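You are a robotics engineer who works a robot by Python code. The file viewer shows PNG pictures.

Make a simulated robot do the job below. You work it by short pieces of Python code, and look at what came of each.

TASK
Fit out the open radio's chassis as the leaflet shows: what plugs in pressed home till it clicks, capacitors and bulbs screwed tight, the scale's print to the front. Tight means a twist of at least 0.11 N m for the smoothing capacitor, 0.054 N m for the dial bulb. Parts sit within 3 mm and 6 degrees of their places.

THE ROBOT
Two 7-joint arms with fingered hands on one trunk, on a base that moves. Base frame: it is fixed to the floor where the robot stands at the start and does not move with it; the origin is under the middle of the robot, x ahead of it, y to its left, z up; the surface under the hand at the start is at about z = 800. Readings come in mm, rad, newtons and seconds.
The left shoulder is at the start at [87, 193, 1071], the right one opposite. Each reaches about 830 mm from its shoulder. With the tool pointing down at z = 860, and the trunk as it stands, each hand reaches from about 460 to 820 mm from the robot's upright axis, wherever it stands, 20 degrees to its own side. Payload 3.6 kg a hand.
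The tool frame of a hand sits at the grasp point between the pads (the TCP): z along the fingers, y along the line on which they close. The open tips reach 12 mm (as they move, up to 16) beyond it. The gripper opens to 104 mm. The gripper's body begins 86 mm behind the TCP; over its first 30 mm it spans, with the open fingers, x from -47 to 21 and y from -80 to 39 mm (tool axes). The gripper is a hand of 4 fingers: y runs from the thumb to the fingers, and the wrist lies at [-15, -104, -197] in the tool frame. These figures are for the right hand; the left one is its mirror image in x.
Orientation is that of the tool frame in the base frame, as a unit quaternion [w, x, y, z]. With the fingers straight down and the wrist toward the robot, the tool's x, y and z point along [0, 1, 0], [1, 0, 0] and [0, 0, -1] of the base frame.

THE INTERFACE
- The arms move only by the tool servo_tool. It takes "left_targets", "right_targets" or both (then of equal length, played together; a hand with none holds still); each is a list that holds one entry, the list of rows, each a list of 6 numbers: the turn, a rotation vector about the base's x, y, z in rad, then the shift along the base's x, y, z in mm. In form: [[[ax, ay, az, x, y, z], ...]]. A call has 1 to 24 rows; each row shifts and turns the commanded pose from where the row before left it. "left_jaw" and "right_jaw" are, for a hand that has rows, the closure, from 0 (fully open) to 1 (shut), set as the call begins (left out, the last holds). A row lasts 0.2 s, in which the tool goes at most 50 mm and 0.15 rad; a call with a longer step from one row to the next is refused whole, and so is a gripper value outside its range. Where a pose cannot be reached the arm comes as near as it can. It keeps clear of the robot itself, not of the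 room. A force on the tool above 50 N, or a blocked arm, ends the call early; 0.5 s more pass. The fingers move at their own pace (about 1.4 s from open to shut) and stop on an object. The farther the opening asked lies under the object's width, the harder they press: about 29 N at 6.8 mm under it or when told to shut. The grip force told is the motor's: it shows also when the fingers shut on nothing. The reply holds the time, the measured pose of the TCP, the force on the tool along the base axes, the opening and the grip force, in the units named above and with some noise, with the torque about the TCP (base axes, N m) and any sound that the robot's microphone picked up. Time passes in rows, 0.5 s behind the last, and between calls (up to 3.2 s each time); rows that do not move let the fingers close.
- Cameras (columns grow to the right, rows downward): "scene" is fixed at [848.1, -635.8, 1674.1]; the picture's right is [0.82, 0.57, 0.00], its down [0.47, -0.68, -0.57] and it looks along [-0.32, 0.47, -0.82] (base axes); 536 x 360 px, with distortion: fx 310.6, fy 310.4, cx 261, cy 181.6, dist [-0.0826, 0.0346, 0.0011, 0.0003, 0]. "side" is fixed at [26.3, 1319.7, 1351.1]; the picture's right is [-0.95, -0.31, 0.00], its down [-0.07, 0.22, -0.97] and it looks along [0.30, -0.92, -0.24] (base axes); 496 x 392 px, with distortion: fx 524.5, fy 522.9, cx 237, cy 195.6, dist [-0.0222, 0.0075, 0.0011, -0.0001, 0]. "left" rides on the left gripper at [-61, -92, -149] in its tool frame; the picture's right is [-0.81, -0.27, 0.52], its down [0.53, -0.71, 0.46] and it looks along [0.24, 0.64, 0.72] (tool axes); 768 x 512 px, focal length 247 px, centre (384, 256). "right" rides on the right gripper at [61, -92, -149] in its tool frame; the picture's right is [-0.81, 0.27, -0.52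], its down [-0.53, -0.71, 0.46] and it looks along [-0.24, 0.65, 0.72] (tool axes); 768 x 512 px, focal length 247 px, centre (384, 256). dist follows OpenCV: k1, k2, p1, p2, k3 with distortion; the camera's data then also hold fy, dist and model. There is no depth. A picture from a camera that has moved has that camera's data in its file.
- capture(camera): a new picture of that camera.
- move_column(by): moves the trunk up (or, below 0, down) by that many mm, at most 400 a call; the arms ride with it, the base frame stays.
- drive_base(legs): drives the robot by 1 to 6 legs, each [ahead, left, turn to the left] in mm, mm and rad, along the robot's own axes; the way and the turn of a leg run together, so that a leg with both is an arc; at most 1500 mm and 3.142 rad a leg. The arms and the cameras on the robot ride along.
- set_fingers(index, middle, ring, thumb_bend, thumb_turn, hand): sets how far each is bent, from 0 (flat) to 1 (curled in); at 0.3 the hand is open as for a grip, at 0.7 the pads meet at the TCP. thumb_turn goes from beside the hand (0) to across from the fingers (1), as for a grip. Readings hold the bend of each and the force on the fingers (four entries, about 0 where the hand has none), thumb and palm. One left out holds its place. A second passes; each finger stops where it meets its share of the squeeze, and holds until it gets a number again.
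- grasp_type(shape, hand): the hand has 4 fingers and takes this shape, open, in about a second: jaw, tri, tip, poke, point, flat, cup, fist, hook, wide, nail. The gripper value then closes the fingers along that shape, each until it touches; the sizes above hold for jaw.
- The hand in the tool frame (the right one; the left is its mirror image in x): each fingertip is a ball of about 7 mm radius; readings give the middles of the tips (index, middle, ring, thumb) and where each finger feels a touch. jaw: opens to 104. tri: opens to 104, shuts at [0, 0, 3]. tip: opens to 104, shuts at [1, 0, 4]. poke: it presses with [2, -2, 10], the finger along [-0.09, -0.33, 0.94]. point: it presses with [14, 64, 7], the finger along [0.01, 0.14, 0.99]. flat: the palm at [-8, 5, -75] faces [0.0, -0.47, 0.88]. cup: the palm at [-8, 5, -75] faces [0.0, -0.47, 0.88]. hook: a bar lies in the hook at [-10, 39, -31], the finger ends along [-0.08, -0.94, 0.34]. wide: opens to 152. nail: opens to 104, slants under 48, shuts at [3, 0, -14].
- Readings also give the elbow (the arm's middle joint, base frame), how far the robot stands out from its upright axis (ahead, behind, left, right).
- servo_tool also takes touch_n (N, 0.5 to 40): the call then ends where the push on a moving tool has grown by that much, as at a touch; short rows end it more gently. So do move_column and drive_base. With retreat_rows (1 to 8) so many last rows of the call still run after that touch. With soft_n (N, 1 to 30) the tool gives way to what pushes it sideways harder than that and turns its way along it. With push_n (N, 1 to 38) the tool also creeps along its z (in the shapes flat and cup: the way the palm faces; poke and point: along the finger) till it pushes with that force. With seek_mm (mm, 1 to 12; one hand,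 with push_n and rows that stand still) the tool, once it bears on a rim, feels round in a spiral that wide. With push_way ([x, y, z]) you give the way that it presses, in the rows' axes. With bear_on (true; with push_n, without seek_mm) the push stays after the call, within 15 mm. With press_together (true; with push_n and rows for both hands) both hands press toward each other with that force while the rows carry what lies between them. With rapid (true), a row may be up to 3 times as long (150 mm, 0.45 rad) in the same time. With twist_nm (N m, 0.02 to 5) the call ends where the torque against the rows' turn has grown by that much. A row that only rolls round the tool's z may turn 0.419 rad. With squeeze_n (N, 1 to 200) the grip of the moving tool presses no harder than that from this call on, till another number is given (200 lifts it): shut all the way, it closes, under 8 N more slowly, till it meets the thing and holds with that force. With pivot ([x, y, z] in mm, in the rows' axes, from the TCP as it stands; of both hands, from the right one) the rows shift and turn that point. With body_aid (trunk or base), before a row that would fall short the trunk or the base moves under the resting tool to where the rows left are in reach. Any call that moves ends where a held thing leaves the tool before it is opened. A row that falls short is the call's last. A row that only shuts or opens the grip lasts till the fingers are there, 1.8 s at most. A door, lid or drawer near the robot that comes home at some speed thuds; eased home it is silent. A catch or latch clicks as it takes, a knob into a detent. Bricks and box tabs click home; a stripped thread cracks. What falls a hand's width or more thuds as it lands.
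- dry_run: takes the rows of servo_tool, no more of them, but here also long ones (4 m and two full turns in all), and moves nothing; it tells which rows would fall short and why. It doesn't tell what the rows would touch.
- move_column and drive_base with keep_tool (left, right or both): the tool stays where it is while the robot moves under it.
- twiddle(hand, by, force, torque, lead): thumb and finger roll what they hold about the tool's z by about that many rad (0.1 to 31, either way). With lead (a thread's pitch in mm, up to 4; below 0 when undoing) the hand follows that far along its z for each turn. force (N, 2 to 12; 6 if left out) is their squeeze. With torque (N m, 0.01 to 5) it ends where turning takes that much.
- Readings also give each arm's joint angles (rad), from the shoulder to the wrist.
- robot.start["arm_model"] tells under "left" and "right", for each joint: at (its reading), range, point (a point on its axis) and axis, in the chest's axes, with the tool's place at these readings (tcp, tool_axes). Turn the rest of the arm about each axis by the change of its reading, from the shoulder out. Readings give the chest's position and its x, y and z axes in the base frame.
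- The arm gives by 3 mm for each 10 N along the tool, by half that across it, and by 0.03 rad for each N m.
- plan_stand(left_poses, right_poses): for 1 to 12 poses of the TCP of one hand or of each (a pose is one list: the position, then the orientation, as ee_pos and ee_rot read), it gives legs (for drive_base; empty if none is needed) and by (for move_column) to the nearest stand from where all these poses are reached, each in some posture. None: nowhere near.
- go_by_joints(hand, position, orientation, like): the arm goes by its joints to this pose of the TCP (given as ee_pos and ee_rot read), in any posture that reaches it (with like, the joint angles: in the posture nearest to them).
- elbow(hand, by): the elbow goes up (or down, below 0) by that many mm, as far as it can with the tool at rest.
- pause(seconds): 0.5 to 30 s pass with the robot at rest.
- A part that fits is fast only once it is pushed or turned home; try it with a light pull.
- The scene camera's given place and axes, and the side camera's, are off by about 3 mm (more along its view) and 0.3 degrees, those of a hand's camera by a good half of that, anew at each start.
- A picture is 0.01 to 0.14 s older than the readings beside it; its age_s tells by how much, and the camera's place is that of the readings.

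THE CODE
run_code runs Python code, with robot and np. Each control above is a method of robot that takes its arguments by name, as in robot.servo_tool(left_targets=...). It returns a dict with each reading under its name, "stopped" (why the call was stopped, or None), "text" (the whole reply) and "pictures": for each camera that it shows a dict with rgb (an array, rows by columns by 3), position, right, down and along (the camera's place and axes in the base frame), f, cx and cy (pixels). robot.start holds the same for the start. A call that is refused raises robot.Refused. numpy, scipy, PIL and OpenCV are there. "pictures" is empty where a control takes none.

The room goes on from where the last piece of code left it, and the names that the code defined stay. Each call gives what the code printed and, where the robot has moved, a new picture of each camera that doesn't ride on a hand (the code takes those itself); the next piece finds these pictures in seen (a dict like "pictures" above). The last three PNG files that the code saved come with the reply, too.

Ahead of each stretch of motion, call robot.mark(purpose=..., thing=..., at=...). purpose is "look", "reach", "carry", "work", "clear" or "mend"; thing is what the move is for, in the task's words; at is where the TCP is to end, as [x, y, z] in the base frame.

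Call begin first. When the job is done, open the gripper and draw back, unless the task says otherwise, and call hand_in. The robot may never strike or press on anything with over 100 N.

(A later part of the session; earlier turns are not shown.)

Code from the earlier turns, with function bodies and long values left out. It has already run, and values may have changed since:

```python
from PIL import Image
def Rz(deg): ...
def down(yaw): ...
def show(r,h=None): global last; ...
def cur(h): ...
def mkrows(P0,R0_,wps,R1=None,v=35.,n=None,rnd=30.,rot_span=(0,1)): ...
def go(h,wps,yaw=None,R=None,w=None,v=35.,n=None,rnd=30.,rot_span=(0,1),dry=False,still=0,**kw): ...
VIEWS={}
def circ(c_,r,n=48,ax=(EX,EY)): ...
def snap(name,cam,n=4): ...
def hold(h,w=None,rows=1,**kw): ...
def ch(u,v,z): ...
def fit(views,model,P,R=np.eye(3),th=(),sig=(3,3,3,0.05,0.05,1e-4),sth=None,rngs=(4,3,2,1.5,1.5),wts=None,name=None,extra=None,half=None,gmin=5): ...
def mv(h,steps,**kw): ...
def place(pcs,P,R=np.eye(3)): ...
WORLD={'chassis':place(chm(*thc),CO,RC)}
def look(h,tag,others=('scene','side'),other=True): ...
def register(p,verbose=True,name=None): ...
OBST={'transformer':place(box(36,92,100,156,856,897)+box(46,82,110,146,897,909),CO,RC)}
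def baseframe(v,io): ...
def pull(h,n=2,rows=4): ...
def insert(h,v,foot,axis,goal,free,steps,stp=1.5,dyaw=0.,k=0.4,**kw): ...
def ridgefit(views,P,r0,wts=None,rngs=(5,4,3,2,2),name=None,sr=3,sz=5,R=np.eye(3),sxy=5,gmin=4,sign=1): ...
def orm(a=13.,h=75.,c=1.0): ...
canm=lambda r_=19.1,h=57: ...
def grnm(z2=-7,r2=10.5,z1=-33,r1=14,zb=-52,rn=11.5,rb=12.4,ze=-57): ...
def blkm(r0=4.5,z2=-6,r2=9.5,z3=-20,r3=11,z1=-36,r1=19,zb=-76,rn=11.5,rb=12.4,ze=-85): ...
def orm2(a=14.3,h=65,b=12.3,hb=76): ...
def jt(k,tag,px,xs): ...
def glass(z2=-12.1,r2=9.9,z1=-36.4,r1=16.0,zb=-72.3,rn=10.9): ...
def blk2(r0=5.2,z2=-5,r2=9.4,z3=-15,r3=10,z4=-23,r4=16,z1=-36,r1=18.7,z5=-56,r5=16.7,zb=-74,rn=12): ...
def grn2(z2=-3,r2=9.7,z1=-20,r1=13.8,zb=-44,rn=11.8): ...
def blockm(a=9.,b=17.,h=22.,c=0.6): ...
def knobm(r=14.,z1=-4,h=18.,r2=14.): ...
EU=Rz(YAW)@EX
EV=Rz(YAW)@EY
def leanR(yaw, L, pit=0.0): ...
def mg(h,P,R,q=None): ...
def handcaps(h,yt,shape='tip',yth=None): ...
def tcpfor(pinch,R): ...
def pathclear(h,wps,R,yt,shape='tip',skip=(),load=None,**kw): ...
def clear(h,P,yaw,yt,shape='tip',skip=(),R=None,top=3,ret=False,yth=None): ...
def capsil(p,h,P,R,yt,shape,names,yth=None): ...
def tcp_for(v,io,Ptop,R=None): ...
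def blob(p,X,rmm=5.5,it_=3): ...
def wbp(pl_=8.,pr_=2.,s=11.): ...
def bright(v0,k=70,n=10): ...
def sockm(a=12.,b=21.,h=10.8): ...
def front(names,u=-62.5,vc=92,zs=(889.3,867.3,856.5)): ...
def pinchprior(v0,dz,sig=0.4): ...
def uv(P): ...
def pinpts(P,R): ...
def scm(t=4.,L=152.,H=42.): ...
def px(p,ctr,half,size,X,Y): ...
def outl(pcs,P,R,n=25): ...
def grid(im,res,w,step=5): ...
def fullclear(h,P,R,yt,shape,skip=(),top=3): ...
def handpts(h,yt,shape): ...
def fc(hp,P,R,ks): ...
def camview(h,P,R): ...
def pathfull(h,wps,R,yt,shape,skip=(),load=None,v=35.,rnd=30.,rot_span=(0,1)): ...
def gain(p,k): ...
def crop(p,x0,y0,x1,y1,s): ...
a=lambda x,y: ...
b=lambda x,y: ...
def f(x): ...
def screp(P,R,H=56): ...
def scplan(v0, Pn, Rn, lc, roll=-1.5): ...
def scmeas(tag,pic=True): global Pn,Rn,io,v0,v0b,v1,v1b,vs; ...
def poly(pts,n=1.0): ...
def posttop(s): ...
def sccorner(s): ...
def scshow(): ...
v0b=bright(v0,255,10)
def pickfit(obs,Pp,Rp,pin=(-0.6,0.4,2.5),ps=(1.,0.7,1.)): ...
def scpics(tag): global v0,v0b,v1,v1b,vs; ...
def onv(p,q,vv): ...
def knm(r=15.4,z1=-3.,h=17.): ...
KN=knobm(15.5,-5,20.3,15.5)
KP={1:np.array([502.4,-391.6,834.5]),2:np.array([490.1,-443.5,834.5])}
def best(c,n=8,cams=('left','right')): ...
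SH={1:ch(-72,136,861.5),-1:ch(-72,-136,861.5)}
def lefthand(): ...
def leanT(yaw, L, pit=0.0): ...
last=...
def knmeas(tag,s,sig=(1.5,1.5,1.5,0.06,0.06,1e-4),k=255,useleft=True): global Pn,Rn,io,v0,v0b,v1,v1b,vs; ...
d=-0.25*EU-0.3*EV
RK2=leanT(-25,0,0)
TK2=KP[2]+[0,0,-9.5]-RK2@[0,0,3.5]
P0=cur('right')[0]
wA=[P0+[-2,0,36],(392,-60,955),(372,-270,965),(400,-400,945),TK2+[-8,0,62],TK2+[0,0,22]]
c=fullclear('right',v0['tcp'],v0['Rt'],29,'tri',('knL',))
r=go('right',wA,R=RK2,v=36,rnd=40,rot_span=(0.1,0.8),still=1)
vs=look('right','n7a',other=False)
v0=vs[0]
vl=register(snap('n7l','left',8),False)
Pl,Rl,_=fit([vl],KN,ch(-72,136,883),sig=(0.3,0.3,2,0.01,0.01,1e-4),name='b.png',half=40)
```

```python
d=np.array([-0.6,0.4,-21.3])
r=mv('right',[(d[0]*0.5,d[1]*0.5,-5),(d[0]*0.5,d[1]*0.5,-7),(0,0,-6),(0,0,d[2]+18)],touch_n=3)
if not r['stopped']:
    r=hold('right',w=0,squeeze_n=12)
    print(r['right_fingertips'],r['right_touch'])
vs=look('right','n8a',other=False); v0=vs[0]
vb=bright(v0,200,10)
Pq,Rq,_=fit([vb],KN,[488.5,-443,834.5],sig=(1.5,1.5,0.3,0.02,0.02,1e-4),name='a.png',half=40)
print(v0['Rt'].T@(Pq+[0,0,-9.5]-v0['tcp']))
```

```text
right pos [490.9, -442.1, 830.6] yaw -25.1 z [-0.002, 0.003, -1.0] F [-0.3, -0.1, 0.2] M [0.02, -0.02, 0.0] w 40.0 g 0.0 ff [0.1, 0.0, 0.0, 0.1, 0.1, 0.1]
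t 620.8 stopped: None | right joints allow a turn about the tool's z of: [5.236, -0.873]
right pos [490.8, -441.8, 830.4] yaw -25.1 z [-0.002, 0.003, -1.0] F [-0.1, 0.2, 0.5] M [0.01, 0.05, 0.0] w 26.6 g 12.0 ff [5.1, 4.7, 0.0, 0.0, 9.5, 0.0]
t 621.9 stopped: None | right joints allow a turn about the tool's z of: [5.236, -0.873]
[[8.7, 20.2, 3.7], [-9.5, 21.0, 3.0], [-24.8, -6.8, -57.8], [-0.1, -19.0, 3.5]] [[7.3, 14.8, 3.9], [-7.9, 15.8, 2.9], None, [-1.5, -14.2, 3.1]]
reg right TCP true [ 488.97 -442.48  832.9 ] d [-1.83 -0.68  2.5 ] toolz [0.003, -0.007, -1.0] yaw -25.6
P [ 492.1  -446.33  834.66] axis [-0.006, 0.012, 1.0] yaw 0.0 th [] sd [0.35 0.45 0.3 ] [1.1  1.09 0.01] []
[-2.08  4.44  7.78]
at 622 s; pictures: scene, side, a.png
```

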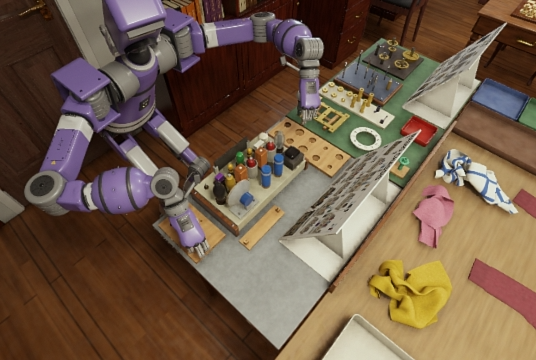

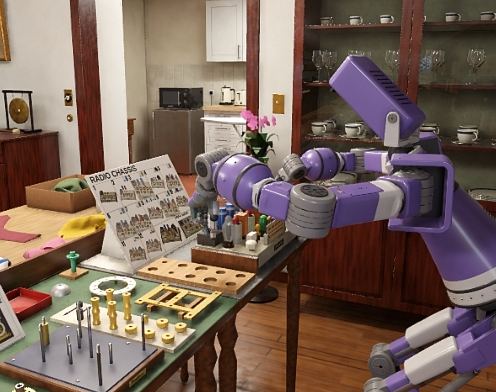

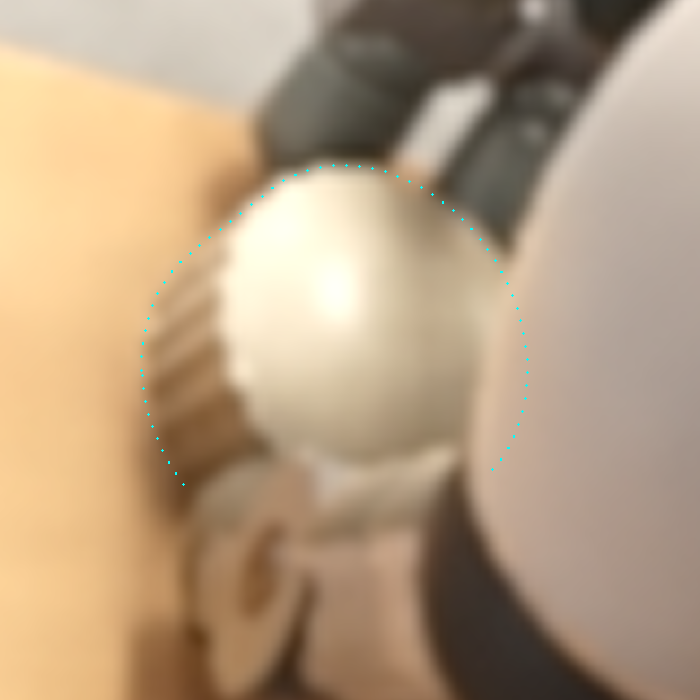

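```python
OBST.pop('kn2',None)
io=(np.array([-0.3,1.6,-6.0]),cur('right')[1].T@np.eye(3))
load=io[0]+np.vstack([circ((0,0,z),15.5,12) for z in(-5,-20.3)])@io[1].T
RT=Rz(-35)@cur('right')[1]
TH=SH[-1]+[0,0,14+7+20.3]-RT@io[0]; print(TH)
P0=cur('right')[0]
wps=[P0+[0,0,55],(420,-385,915),TH+[-2,-12,24],TH]
pathfull('right',wps,RT,21,'tri',load=load,v=30,rnd=35,rot_span=(0.25,0.85))
print(fullclear('right',TH-[0,0,20],RT,28,'tri',('shaftR',)))
```

```text
[ 391.21 -289.72  896.81]
[(32, 'blkP', 'cam'), (42, 'blkP', 'cam'), (56, 'blkP', 'cam'), (69, 'blkP', 'cam'), (65, 'body', 'load'), (60, 'body', 'load'), (51, 'blkP', 'load'), (40, 'blkP', 'load'), (33, 'blkP', 'index'), (28, 'blkP', 'index'), (22, 'shaftR', 'load'), (15, 'shaftR', 'load')]
every row is in reach
[(9.0, 'body', 'middle'), (16.2, 'chassis', 'thumb'), (17.6, 'scP', 'thumb')]
at 622 s; pictures: scene, side
```

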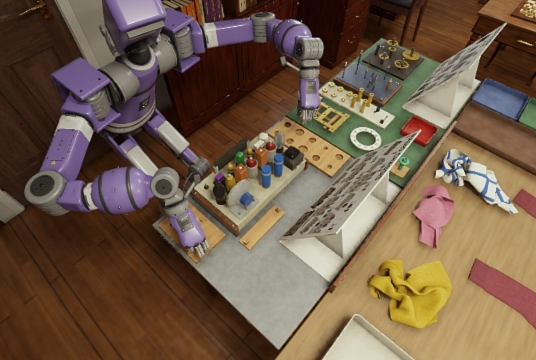

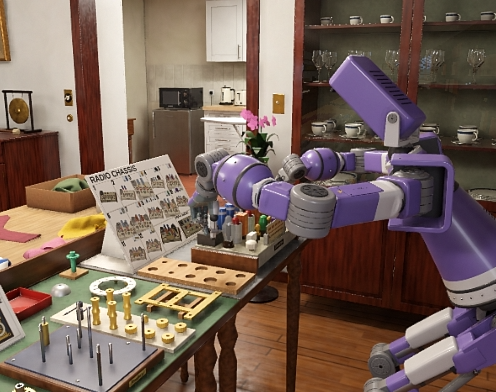

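```python
robot.mark(purpose='carry',thing='knob',at=[float(x) for x in TH-[0,0,21]])
r=go('right',wps,R=RT,v=26,rnd=35,rot_span=(0.25,0.85),still=1)
print(r['right_fingertips'],r['right_touch'])
knmeas('n9a',-1,sig=(1.2,1.2,1.5,0.04,0.04,1e-4))
Image.fromarray(np.array(Image.fromarray(v0b['rgb']).resize((1536,1024),Image.BICUBIC))).save('b.png')
```

```text
right pos [391.5, -291.0, 895.8] yaw -60.1 z [0.003, 0.003, -1.0] F [0.3, 0.5, -0.7] M [0.01, -0.02, -0.02] w 24.9 g 12.0 ff [5.5, 5.0, 0.0, 0.0, 10.2, 0.0]
t 625.1 stopped: None | right joints allow a turn about the tool's z of: [4.189, -1.92]
[[9.1, 18.5, 4.3], [-9.5, 21.0, 3.0], [-25.5, -3.5, -65.6], [-0.1, -19.0, 3.5]] [[6.8, 14.4, 4.1], [-8.6, 15.6, 2.7], None, [-1.8, -14.1, 2.9]]
reg right TCP true [ 391.08 -289.79  896.9 ] d [-0.42  1.21  1.1 ] toolz [0.002, 0.003, -1.0] yaw -60.1
prior foot [-0.09 -0.1 ] 882.59
P [ 391.45 -291.44  901.96] axis [0.008, 0.031, 0.999] yaw -35.1 th [] sd [0.34 0.68 0.49] [1.58 1.47 0.01] []
foot [-0.36 -0.84] 881.67 tilt u,v [0.2 1.8]
at 625 s; pictures: scene, side, a.png, b.png
```

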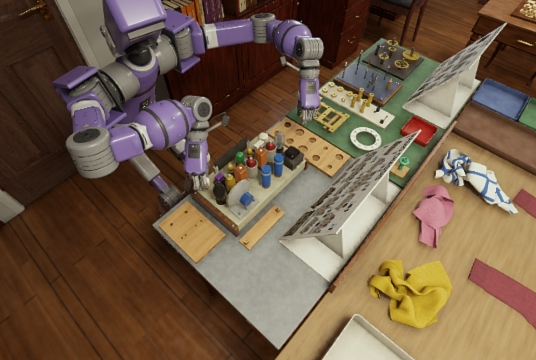

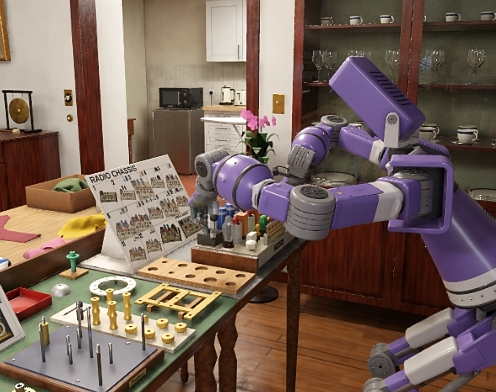

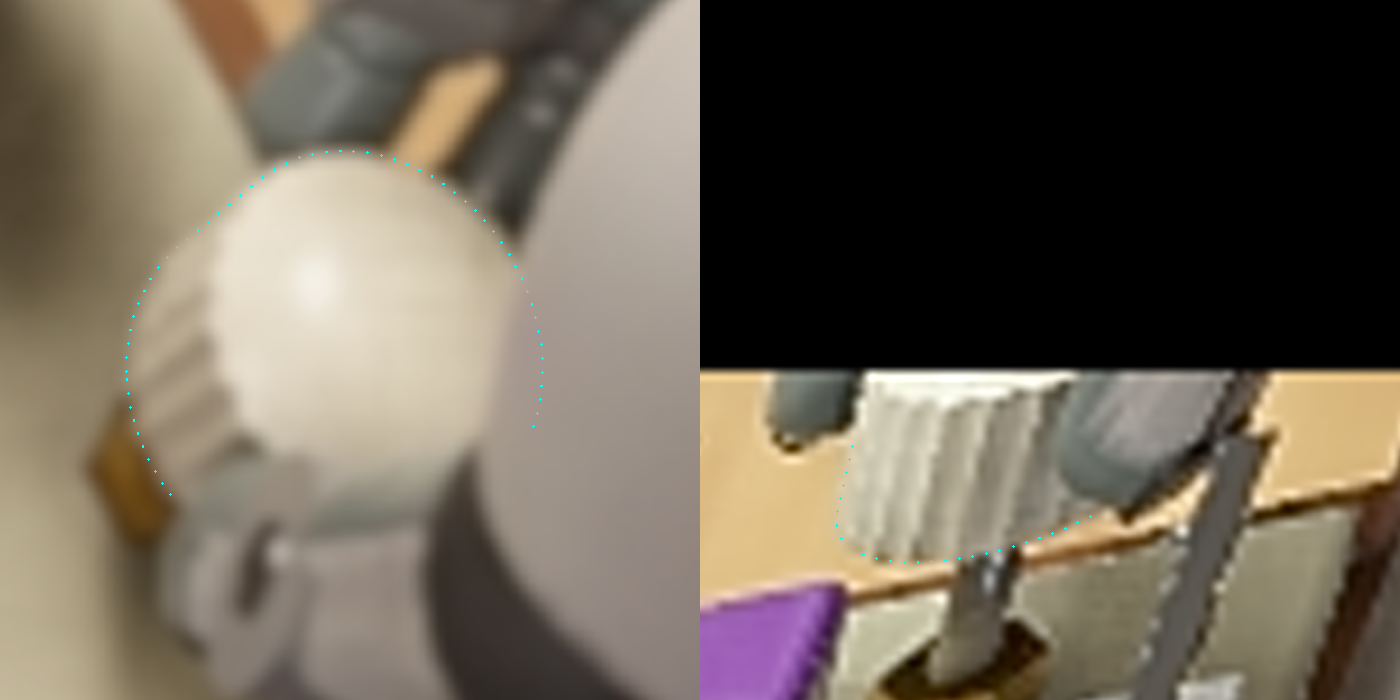

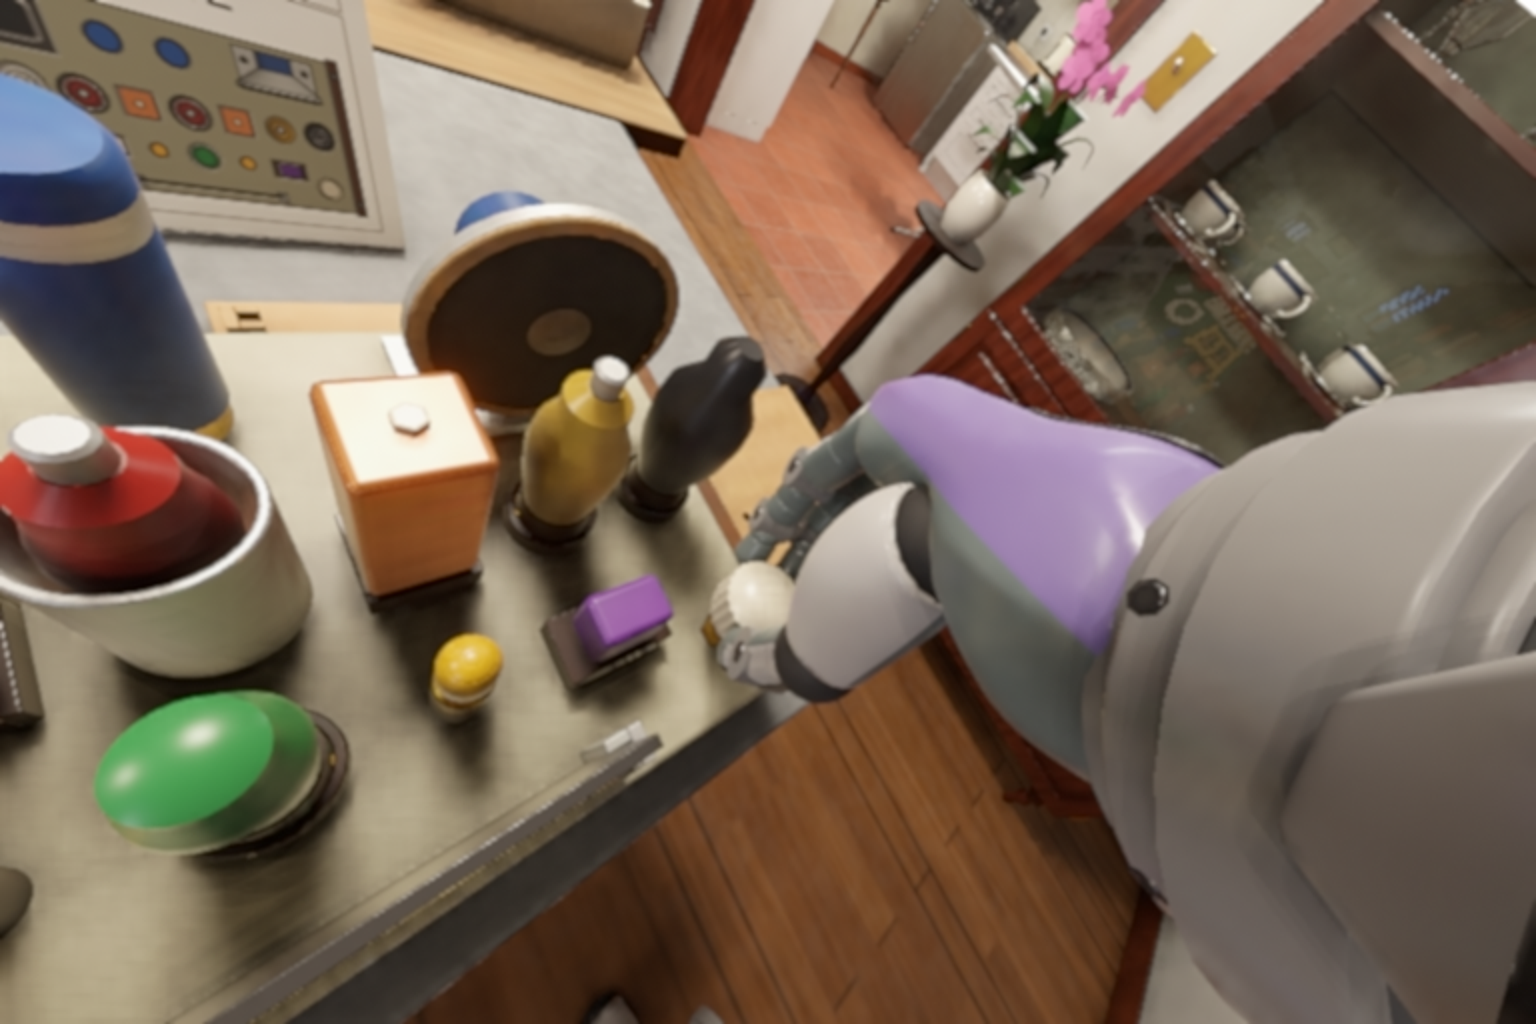

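```python
robot.mark(purpose='work',thing='knob',at=[float(x) for x in TH-[0,0,20]])
d=0.15*EU+0.3*EV
r=mv('right',[(d[0],d[1],-2.),(0,0,-2.5)]+[(0,0,-1.5)]*14,touch_n=6)
print(r['text'][-260:])
knmeas('n10a',-1,sig=(1.2,1.2,1.5,0.04,0.04,1e-4))
```

```text
right pos [391.5, -290.8, 876.3] yaw -60.0 z [0.005, 0.005, -1.0] F [0.8, 0.4, 0.6] M [0.01, -0.01, -0.01] w 23.4 g 12.0 ff [5.6, 4.8, 0.1, 0.0, 10.9, 0.0]
t 628.6 stopped: stopped in row 15 (right hand): the force on the tool changed by as much as was asked; the commanded pose now lies on the row's line, as far along as the tool got | right joints allow a turn about the tool's z of: [4.189, -1.92] / heard: snap / stopped in row 15 (right hand): the force on the tool changed by as much as was asked; the commanded pose now lies on the row's line, as far along as the tool got
axes: [[0.8248, -0.0034, -0.5653], [0.0041, 1.0, -0.0002], [0.5653, -0.0022, 0.8249]]
heard: snap
stopped in row 15 (right hand): the force on the tool changed by as much as was asked; the commanded pose now lies on the row's line, as far along as the tool got
reg right TCP true [ 391.81 -288.78  878.89] d [0.31 2.02 2.59] toolz [0.003, 0.002, -1.0] yaw -60.1
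prior foot [0.53 0.97] 864.59
P [ 391.9  -289.4   884.49] axis [0.015, 0.067, 0.998] yaw -34.9 th [] sd [0.34 0.66 0.49] [1.38 1.72 0.01] []
foot [-0.21  0.49] 864.24 tilt u,v [0.4 3.9]
at 629 s; pictures: scene, side, a.png
```

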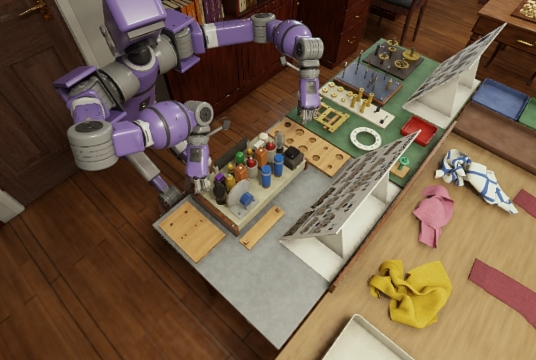

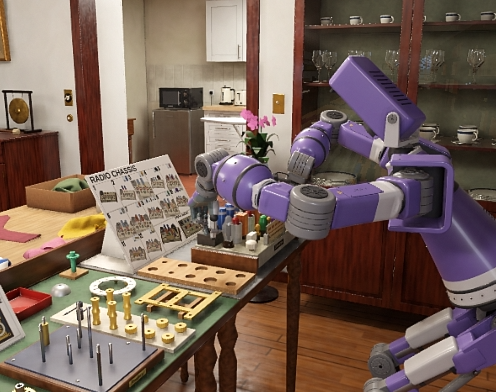

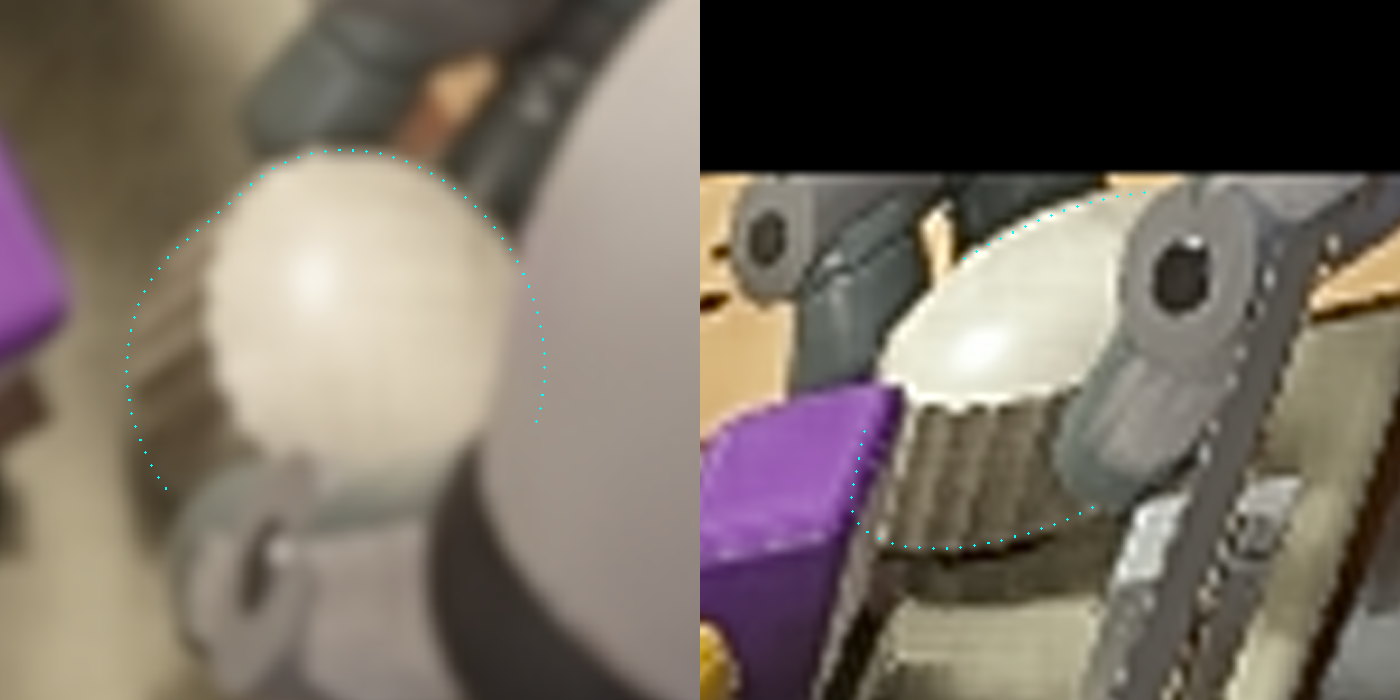

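```python
r=mv('right',[(0,0,0.45)]*3+[(0,0,0)]*2)
WORLD['knR']=place(KN,ch(-72,-136,883.2)); OBST.pop('shaftR',None)
P0=cur('right')[0]
print(fullclear('right',P0+[0,1,1],cur('right')[1],29,'tri',('knR',)))
wA=[P0+[0,0,45],(385,-370,975),(410,-440,1000)]
pathfull('right',wA,down(-10),29,'tri',skip=('knR',),v=32,rnd=35,rot_span=(0.25,1))
```

```text
right pos [391.0, -290.9, 876.6] yaw -60.0 z [0.005, 0.005, -1.0] F [1.9, 0.8, -0.7] M [0.01, -0.07, -0.01] w 23.6 g 12.2 ff [6.2, 4.6, 0.1, 0.0, 10.8, 0.0]
t 629.7 stopped: None | right joints allow a turn about the tool's z of: [4.189, -1.92]
[(9.8, 'body', 'middle'), (16.2, 'chassis', 'thumb'), (17.8, 'scP', 'thumb')]
[(14, 'body', 'middle'), (20, 'blkP', 'index'), (22, 'blkP', 'index'), (26, 'blkP', 'index'), (33, 'blkP', 'index'), (43, 'blkP', 'index'), (57, 'blkP', 'index'), (69, 'blkP', 'index'), (82, 'blkP', 'index'), (94, 'blkP', 'index'), (106, 'blkP', 'index'), (116, 'blkP', 'index'), (125, 'blkP', 'index')]
every row is in reach
at 630 s; pictures: scene, side
```

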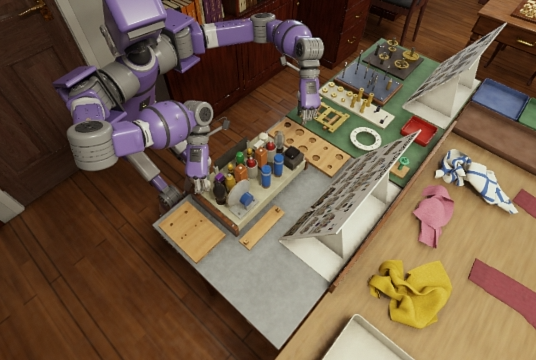

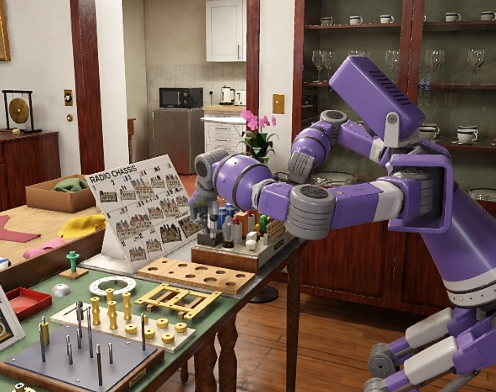

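```python
r=mv('right',[(0,0,0.45)]*2+[(0,0,0)]*2)
if r['right_ft_force'][2]<-1.2:
    P0=cur('right')[0]; wA[0]=P0+[0,0,45]
    robot.mark(purpose='clear',thing='knob',at=[float(x) for x in wA[-1]])
    r=hold('right',w=43)
    r=go('right',wA,R=down(-10),v=32,rnd=35,rot_span=(0.25,1),still=1)
    vr=register(snap('f1r','right',10)); vl=register(snap('f1l','left',10))
    Image.fromarray(crop(vl,360,0,720,330,4)).save('a.png')
    Image.fromarray(np.array(Image.fromarray(vr['rgb']).resize((1536,1024),Image.BICUBIC))).save('b.png')
```

```text
right pos [391.0, -289.8, 877.2] yaw -60.0 z [0.003, 0.005, -1.0] F [2.8, 1.6, -4.3] M [0.04, 0.01, 0.07] w 23.6 g 12.2 ff [6.2, 4.4, 0.0, 0.0, 10.4, 0.1]
t 630.6 stopped: None | right joints allow a turn about the tool's z of: [4.189, -1.92]
right pos [391.2, -289.6, 876.8] yaw -60.0 z [0.003, 0.005, -1.0] F [-0.9, 0.5, 0.8] M [0.03, 0.02, 0.04] w 43.2 g 0.1 ff [0.0, 0.0, 0.0, 0.0, 0.0, 0.0]
t 633.0 stopped: None | right joints allow a turn about the tool's z of: [4.189, -1.92]
right pos [408.3, -441.2, 1003.3] yaw -10.0 z [0.004, -0.002, -1.0] F [0.6, -0.1, 0.4] M [-0.06, 0.01, -0.01] w 43.2 g 0.0 ff [0.0, 0.0, 0.1, 0.2, 0.0, 0.1]
t 636.1 stopped: None | right joints allow a turn about the tool's z of: [3.84, -0.524]
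reg right TCP true [ 408.48 -440.97 1004.39] d [0.18 0.23 1.09] toolz [0.003, -0.002, -1.0] yaw -9.9
reg left TCP true [510.51  84.35 928.46] d [0.91 0.05 0.06] toolz [-0.088, 0.0, -0.996] yaw -45.3
at 636 s; pictures: scene, side, a.png, b.png
```

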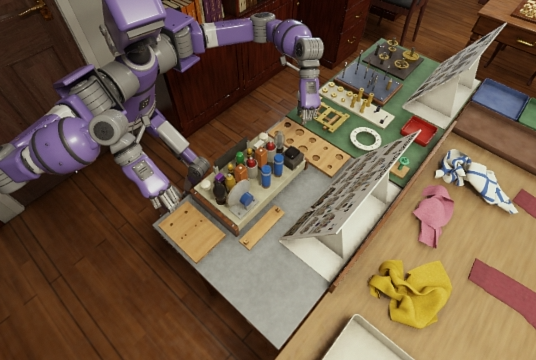

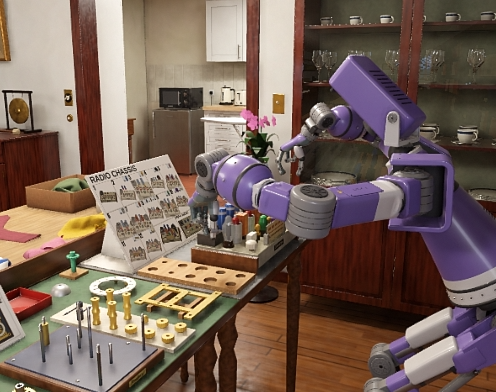

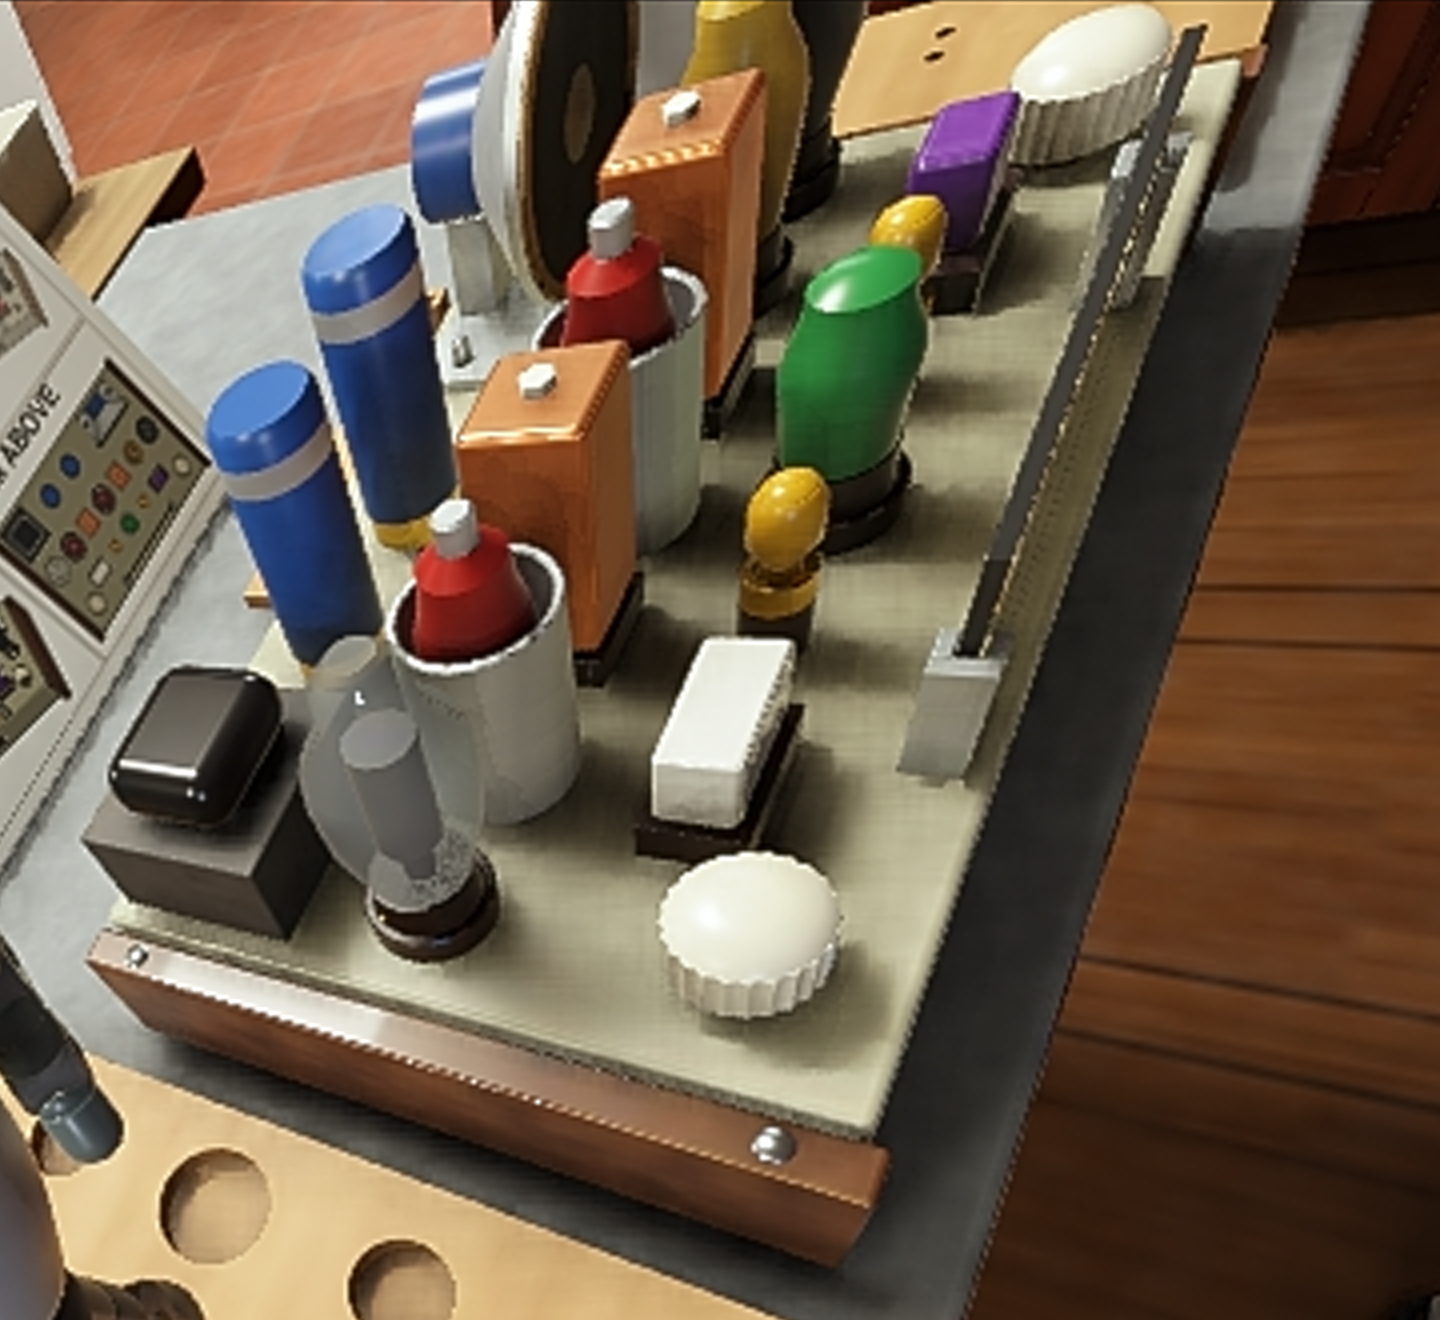

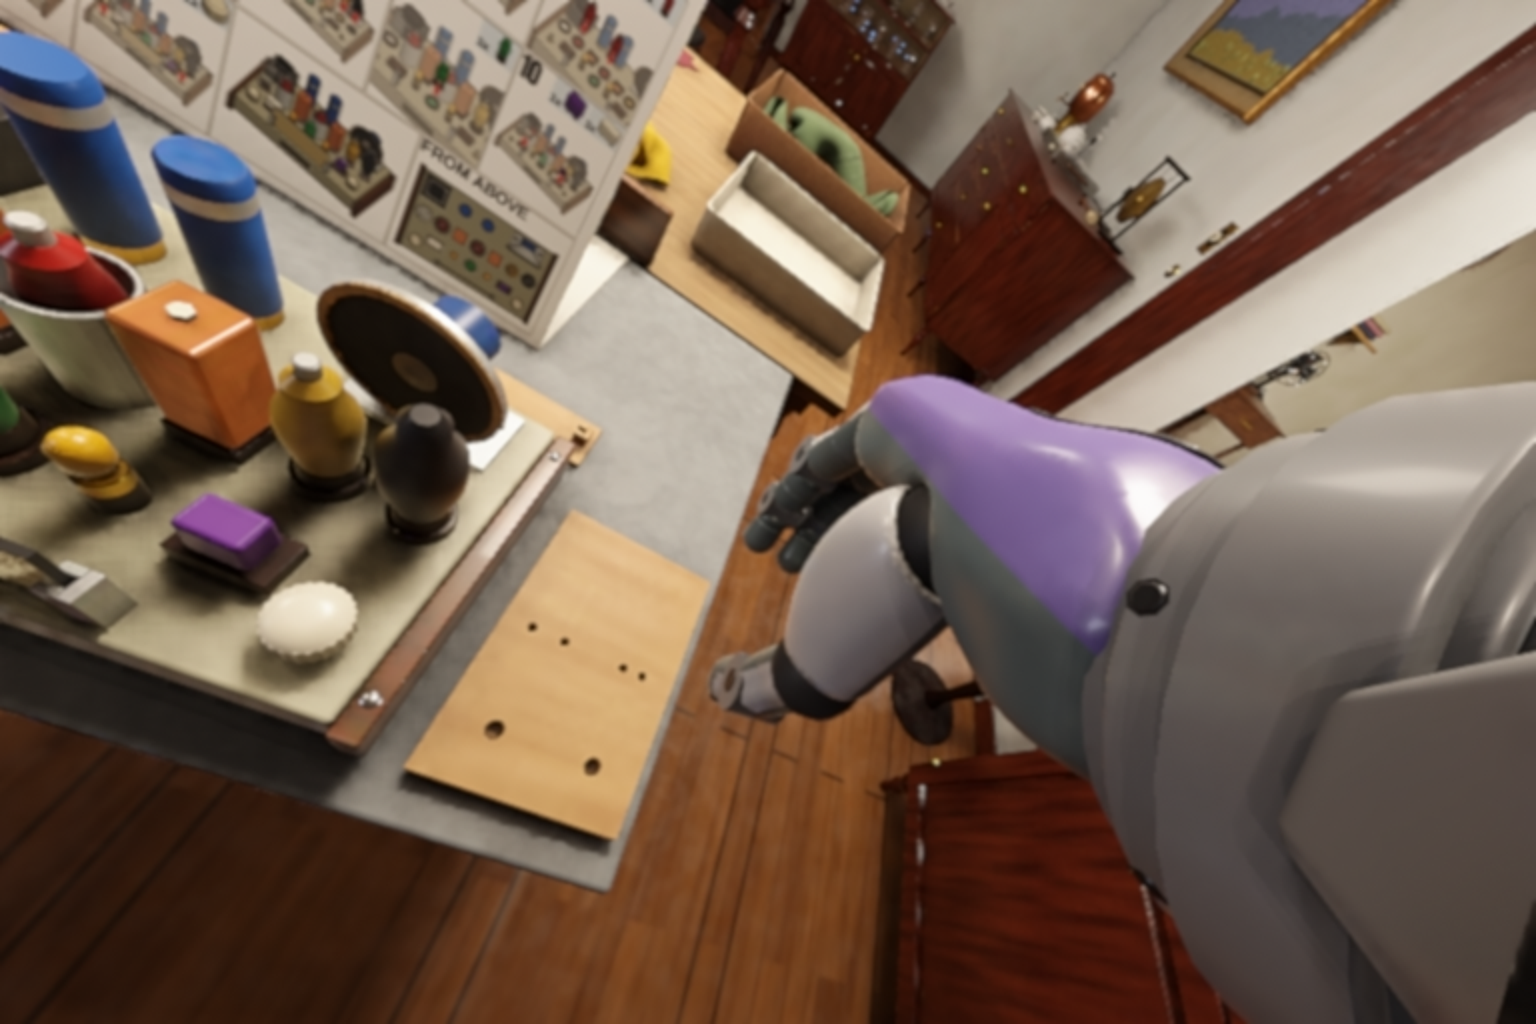

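```python
for k in WORLD:
    if k=='chassis': continue
    A=np.vstack(WORLD[k]); c=(A.min(0)+A.max(0))/2; pcs=[pc-c for pc in WORLD[k]]
    import io as _io, contextlib
    with contextlib.redirect_stdout(_io.StringIO()):
        try: P,R,_=fit([vl,vr],pcs,c,sig=(1.5,1.5,1.5,0.03,0.03,1e-4),rngs=(2,1.5,1.5))
        except Exception as e: P=None
    if P is not None: print('%6s'%k,'uv',uv(P).round(1),'top %.1f'%(A[:,2].max()+P[2]-c[2]),'shift',(P-c).round(1),'tilt %.1f'%np.degrees(np.arccos(R[2,2])))
Pq,Rq,_=fit([vl,vr],KN,ch(-72,-136,883.2),sig=(0.3,0.3,2,0.02,0.02,1e-4),rngs=(2,1.5,1.5),name='a.png',half=36)
print(last['left_width'],last['right_width'],last['left_finger forces'],last['right_finger forces'])
```

```text
cap1 uv [61.7 56.1] top 943.1 shift [-0.3  0.1  0.6] tilt 0.2
  cap2 uv [61.8 -2.1] top 943.0 shift [-0.2 -0.   0.5] tilt 0.4
 bulb1 uv [-52.   44.1] top 905.4 shift [-0.   0.1  0.5] tilt 0.6
 bulb2 uv [-52.  -43.8] top 905.4 shift [0.1 0.2 0.7] tilt 0.5
   spk uv [  63.4 -102.4] top 955.7 shift [ 0.  -0.1  1.1] tilt 2.2
  red2 uv [-1.6 -0.1] top 939.5 shift [ 0.4 -0.2  0.2] tilt 1.2
  red1 uv [-1.5 91.3] top 939.0 shift [ 0.4 -0.8  0. ] tilt 1.1
  can1 uv [-2.3 91. ] top 913.5 shift [-0.4 -0.9  0.3] tilt 0.5
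  can2 uv [-2.2 -0.3] top 911.8 shift [-0.2 -0.3 -1.4] tilt 1.2
   orR uv [ -2.1 -45.7] top 931.8 shift [-0.   0.3  0.1] tilt 0.8
   orL uv [-2.5 47.1] top 933.0 shift [-0.4  1.1  1.3] tilt 2.3
  yelP uv [ -2.6 -92.4] top 944.9 shift [-0.6 -0.3 -0.7] tilt 1.2
  blkP uv [  -2.1 -137.7] top 951.5 shift [-0.1  0.3 -0.2] tilt 0.6
  clrP uv [ -2.2 138.4] top 948.2 shift [-0.1  0.5  0.2] tilt 0.4
  grnP uv [-52.1  -0.4] top 919.2 shift [-0.1 -0.4 -0.3] tilt 0.3
   wbP uv [-54.2  92.9] top 891.1 shift [-0.1  1.   1. ] tilt 1.4
   pbP uv [-54.2 -92.3] top 891.5 shift [-0.1 -0.2 -0.1] tilt 3.1
   scP uv [-91.7   1.3] top 911.8 shift [0.7 1.2 0.4] tilt 1.3
   knL uv [-72.1 136.4] top 883.8 shift [-0.   0.5  0.8] tilt 0.6
   knR uv [ -72.2 -136. ] top 883.5 shift [-0.2  0.   0.3] tilt 2.6
P [ 391.74 -291.18  883.37] axis [0.007, 0.019, 1.0] yaw -0.0 th [] sd [0.19 0.2  0.22] [0.86 0.85 0.01] []
28.0 43.2 [0.0, 0.0, 0.0, 0.0, 0.0, 0.0] [0.0, 0.0, 0.1, 0.2, 0.0, 0.1]
at 636 s; pictures: a.png
```

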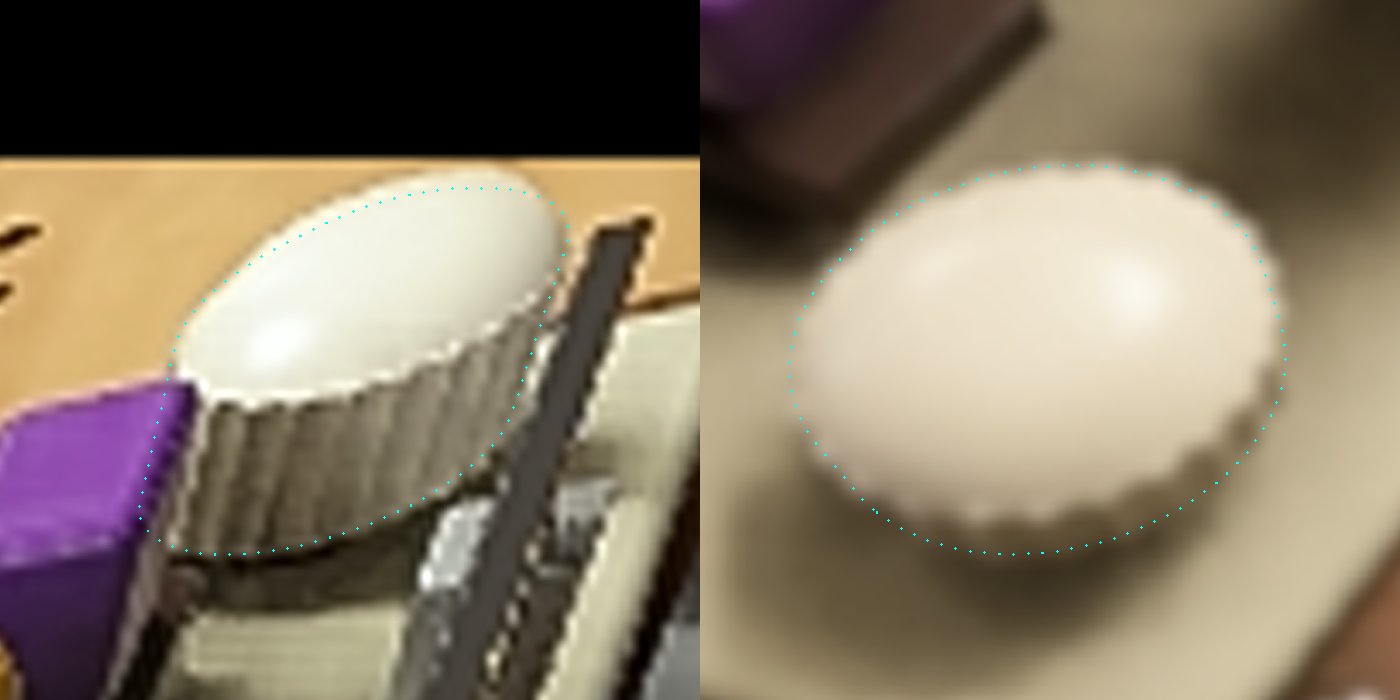

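```python
Image.fromarray(np.hstack([crop(VIEWS['n10ao'],595,0,675,60,10),crop(VIEWS['f1l'],595,0,675,60,10)])).save('a.png')
PL,RLh=cur('left'); goalL=np.array([430.,150.,1010.])
rowsL=mkrows(PL,RLh,[PL+[-10,20,45],goalL],down(-25),28,None,30)
rowsR=[[0.]*6]*len(rowsL)
t=robot.dry_run(left_targets=[rowsL])['text']; print(t.split('\n')[0])
if 'every row' in t:
    robot.mark(purpose='clear',thing='radio chassis',at=[float(x) for x in goalL])
    r=robot.servo_tool(left_targets=[rowsL],right_targets=[rowsR],left_jaw=0.,right_jaw=0.); show(r,'left'); show(r,'right')
    vl=snap('f2l','left',8); Image.fromarray(np.array(Image.fromarray(vl['rgb']).resize((1536,1024),Image.BICUBIC))).save('b.png')
```

```text
every row is in reach
left pos [429.4, 149.5, 1010.5] yaw -24.9 z [0.004, 0.0, -1.0] F [0.5, 0.5, -0.2] M [0.04, 0.03, 0.02] w 92.5 g 0.0 ff [0.1, 0.0, 0.0, 0.0, 0.0, 0.0]
t 638.0 stopped: None | left joints allow a turn about the tool's z of: [2.269, -3.142] / right joints allow a turn about the tool's z of: [3.84, -0.524]
right pos [408.0, -441.1, 1003.2] yaw -10.0 z [0.004, -0.002, -1.0] F [0.0, -0.6, 0.1] M [0.02, -0.01, 0.0] w 97.4 g 0.0 ff [0.0, 0.0, 0.1, 0.1, 0.0, 0.0]
t 638.0 stopped: None | left joints allow a turn about the tool's z of: [2.269, -3.142] / right joints allow a turn about the tool's z of: [3.84, -0.524]
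at 639 s; pictures: scene, side, a.png, b.png
```

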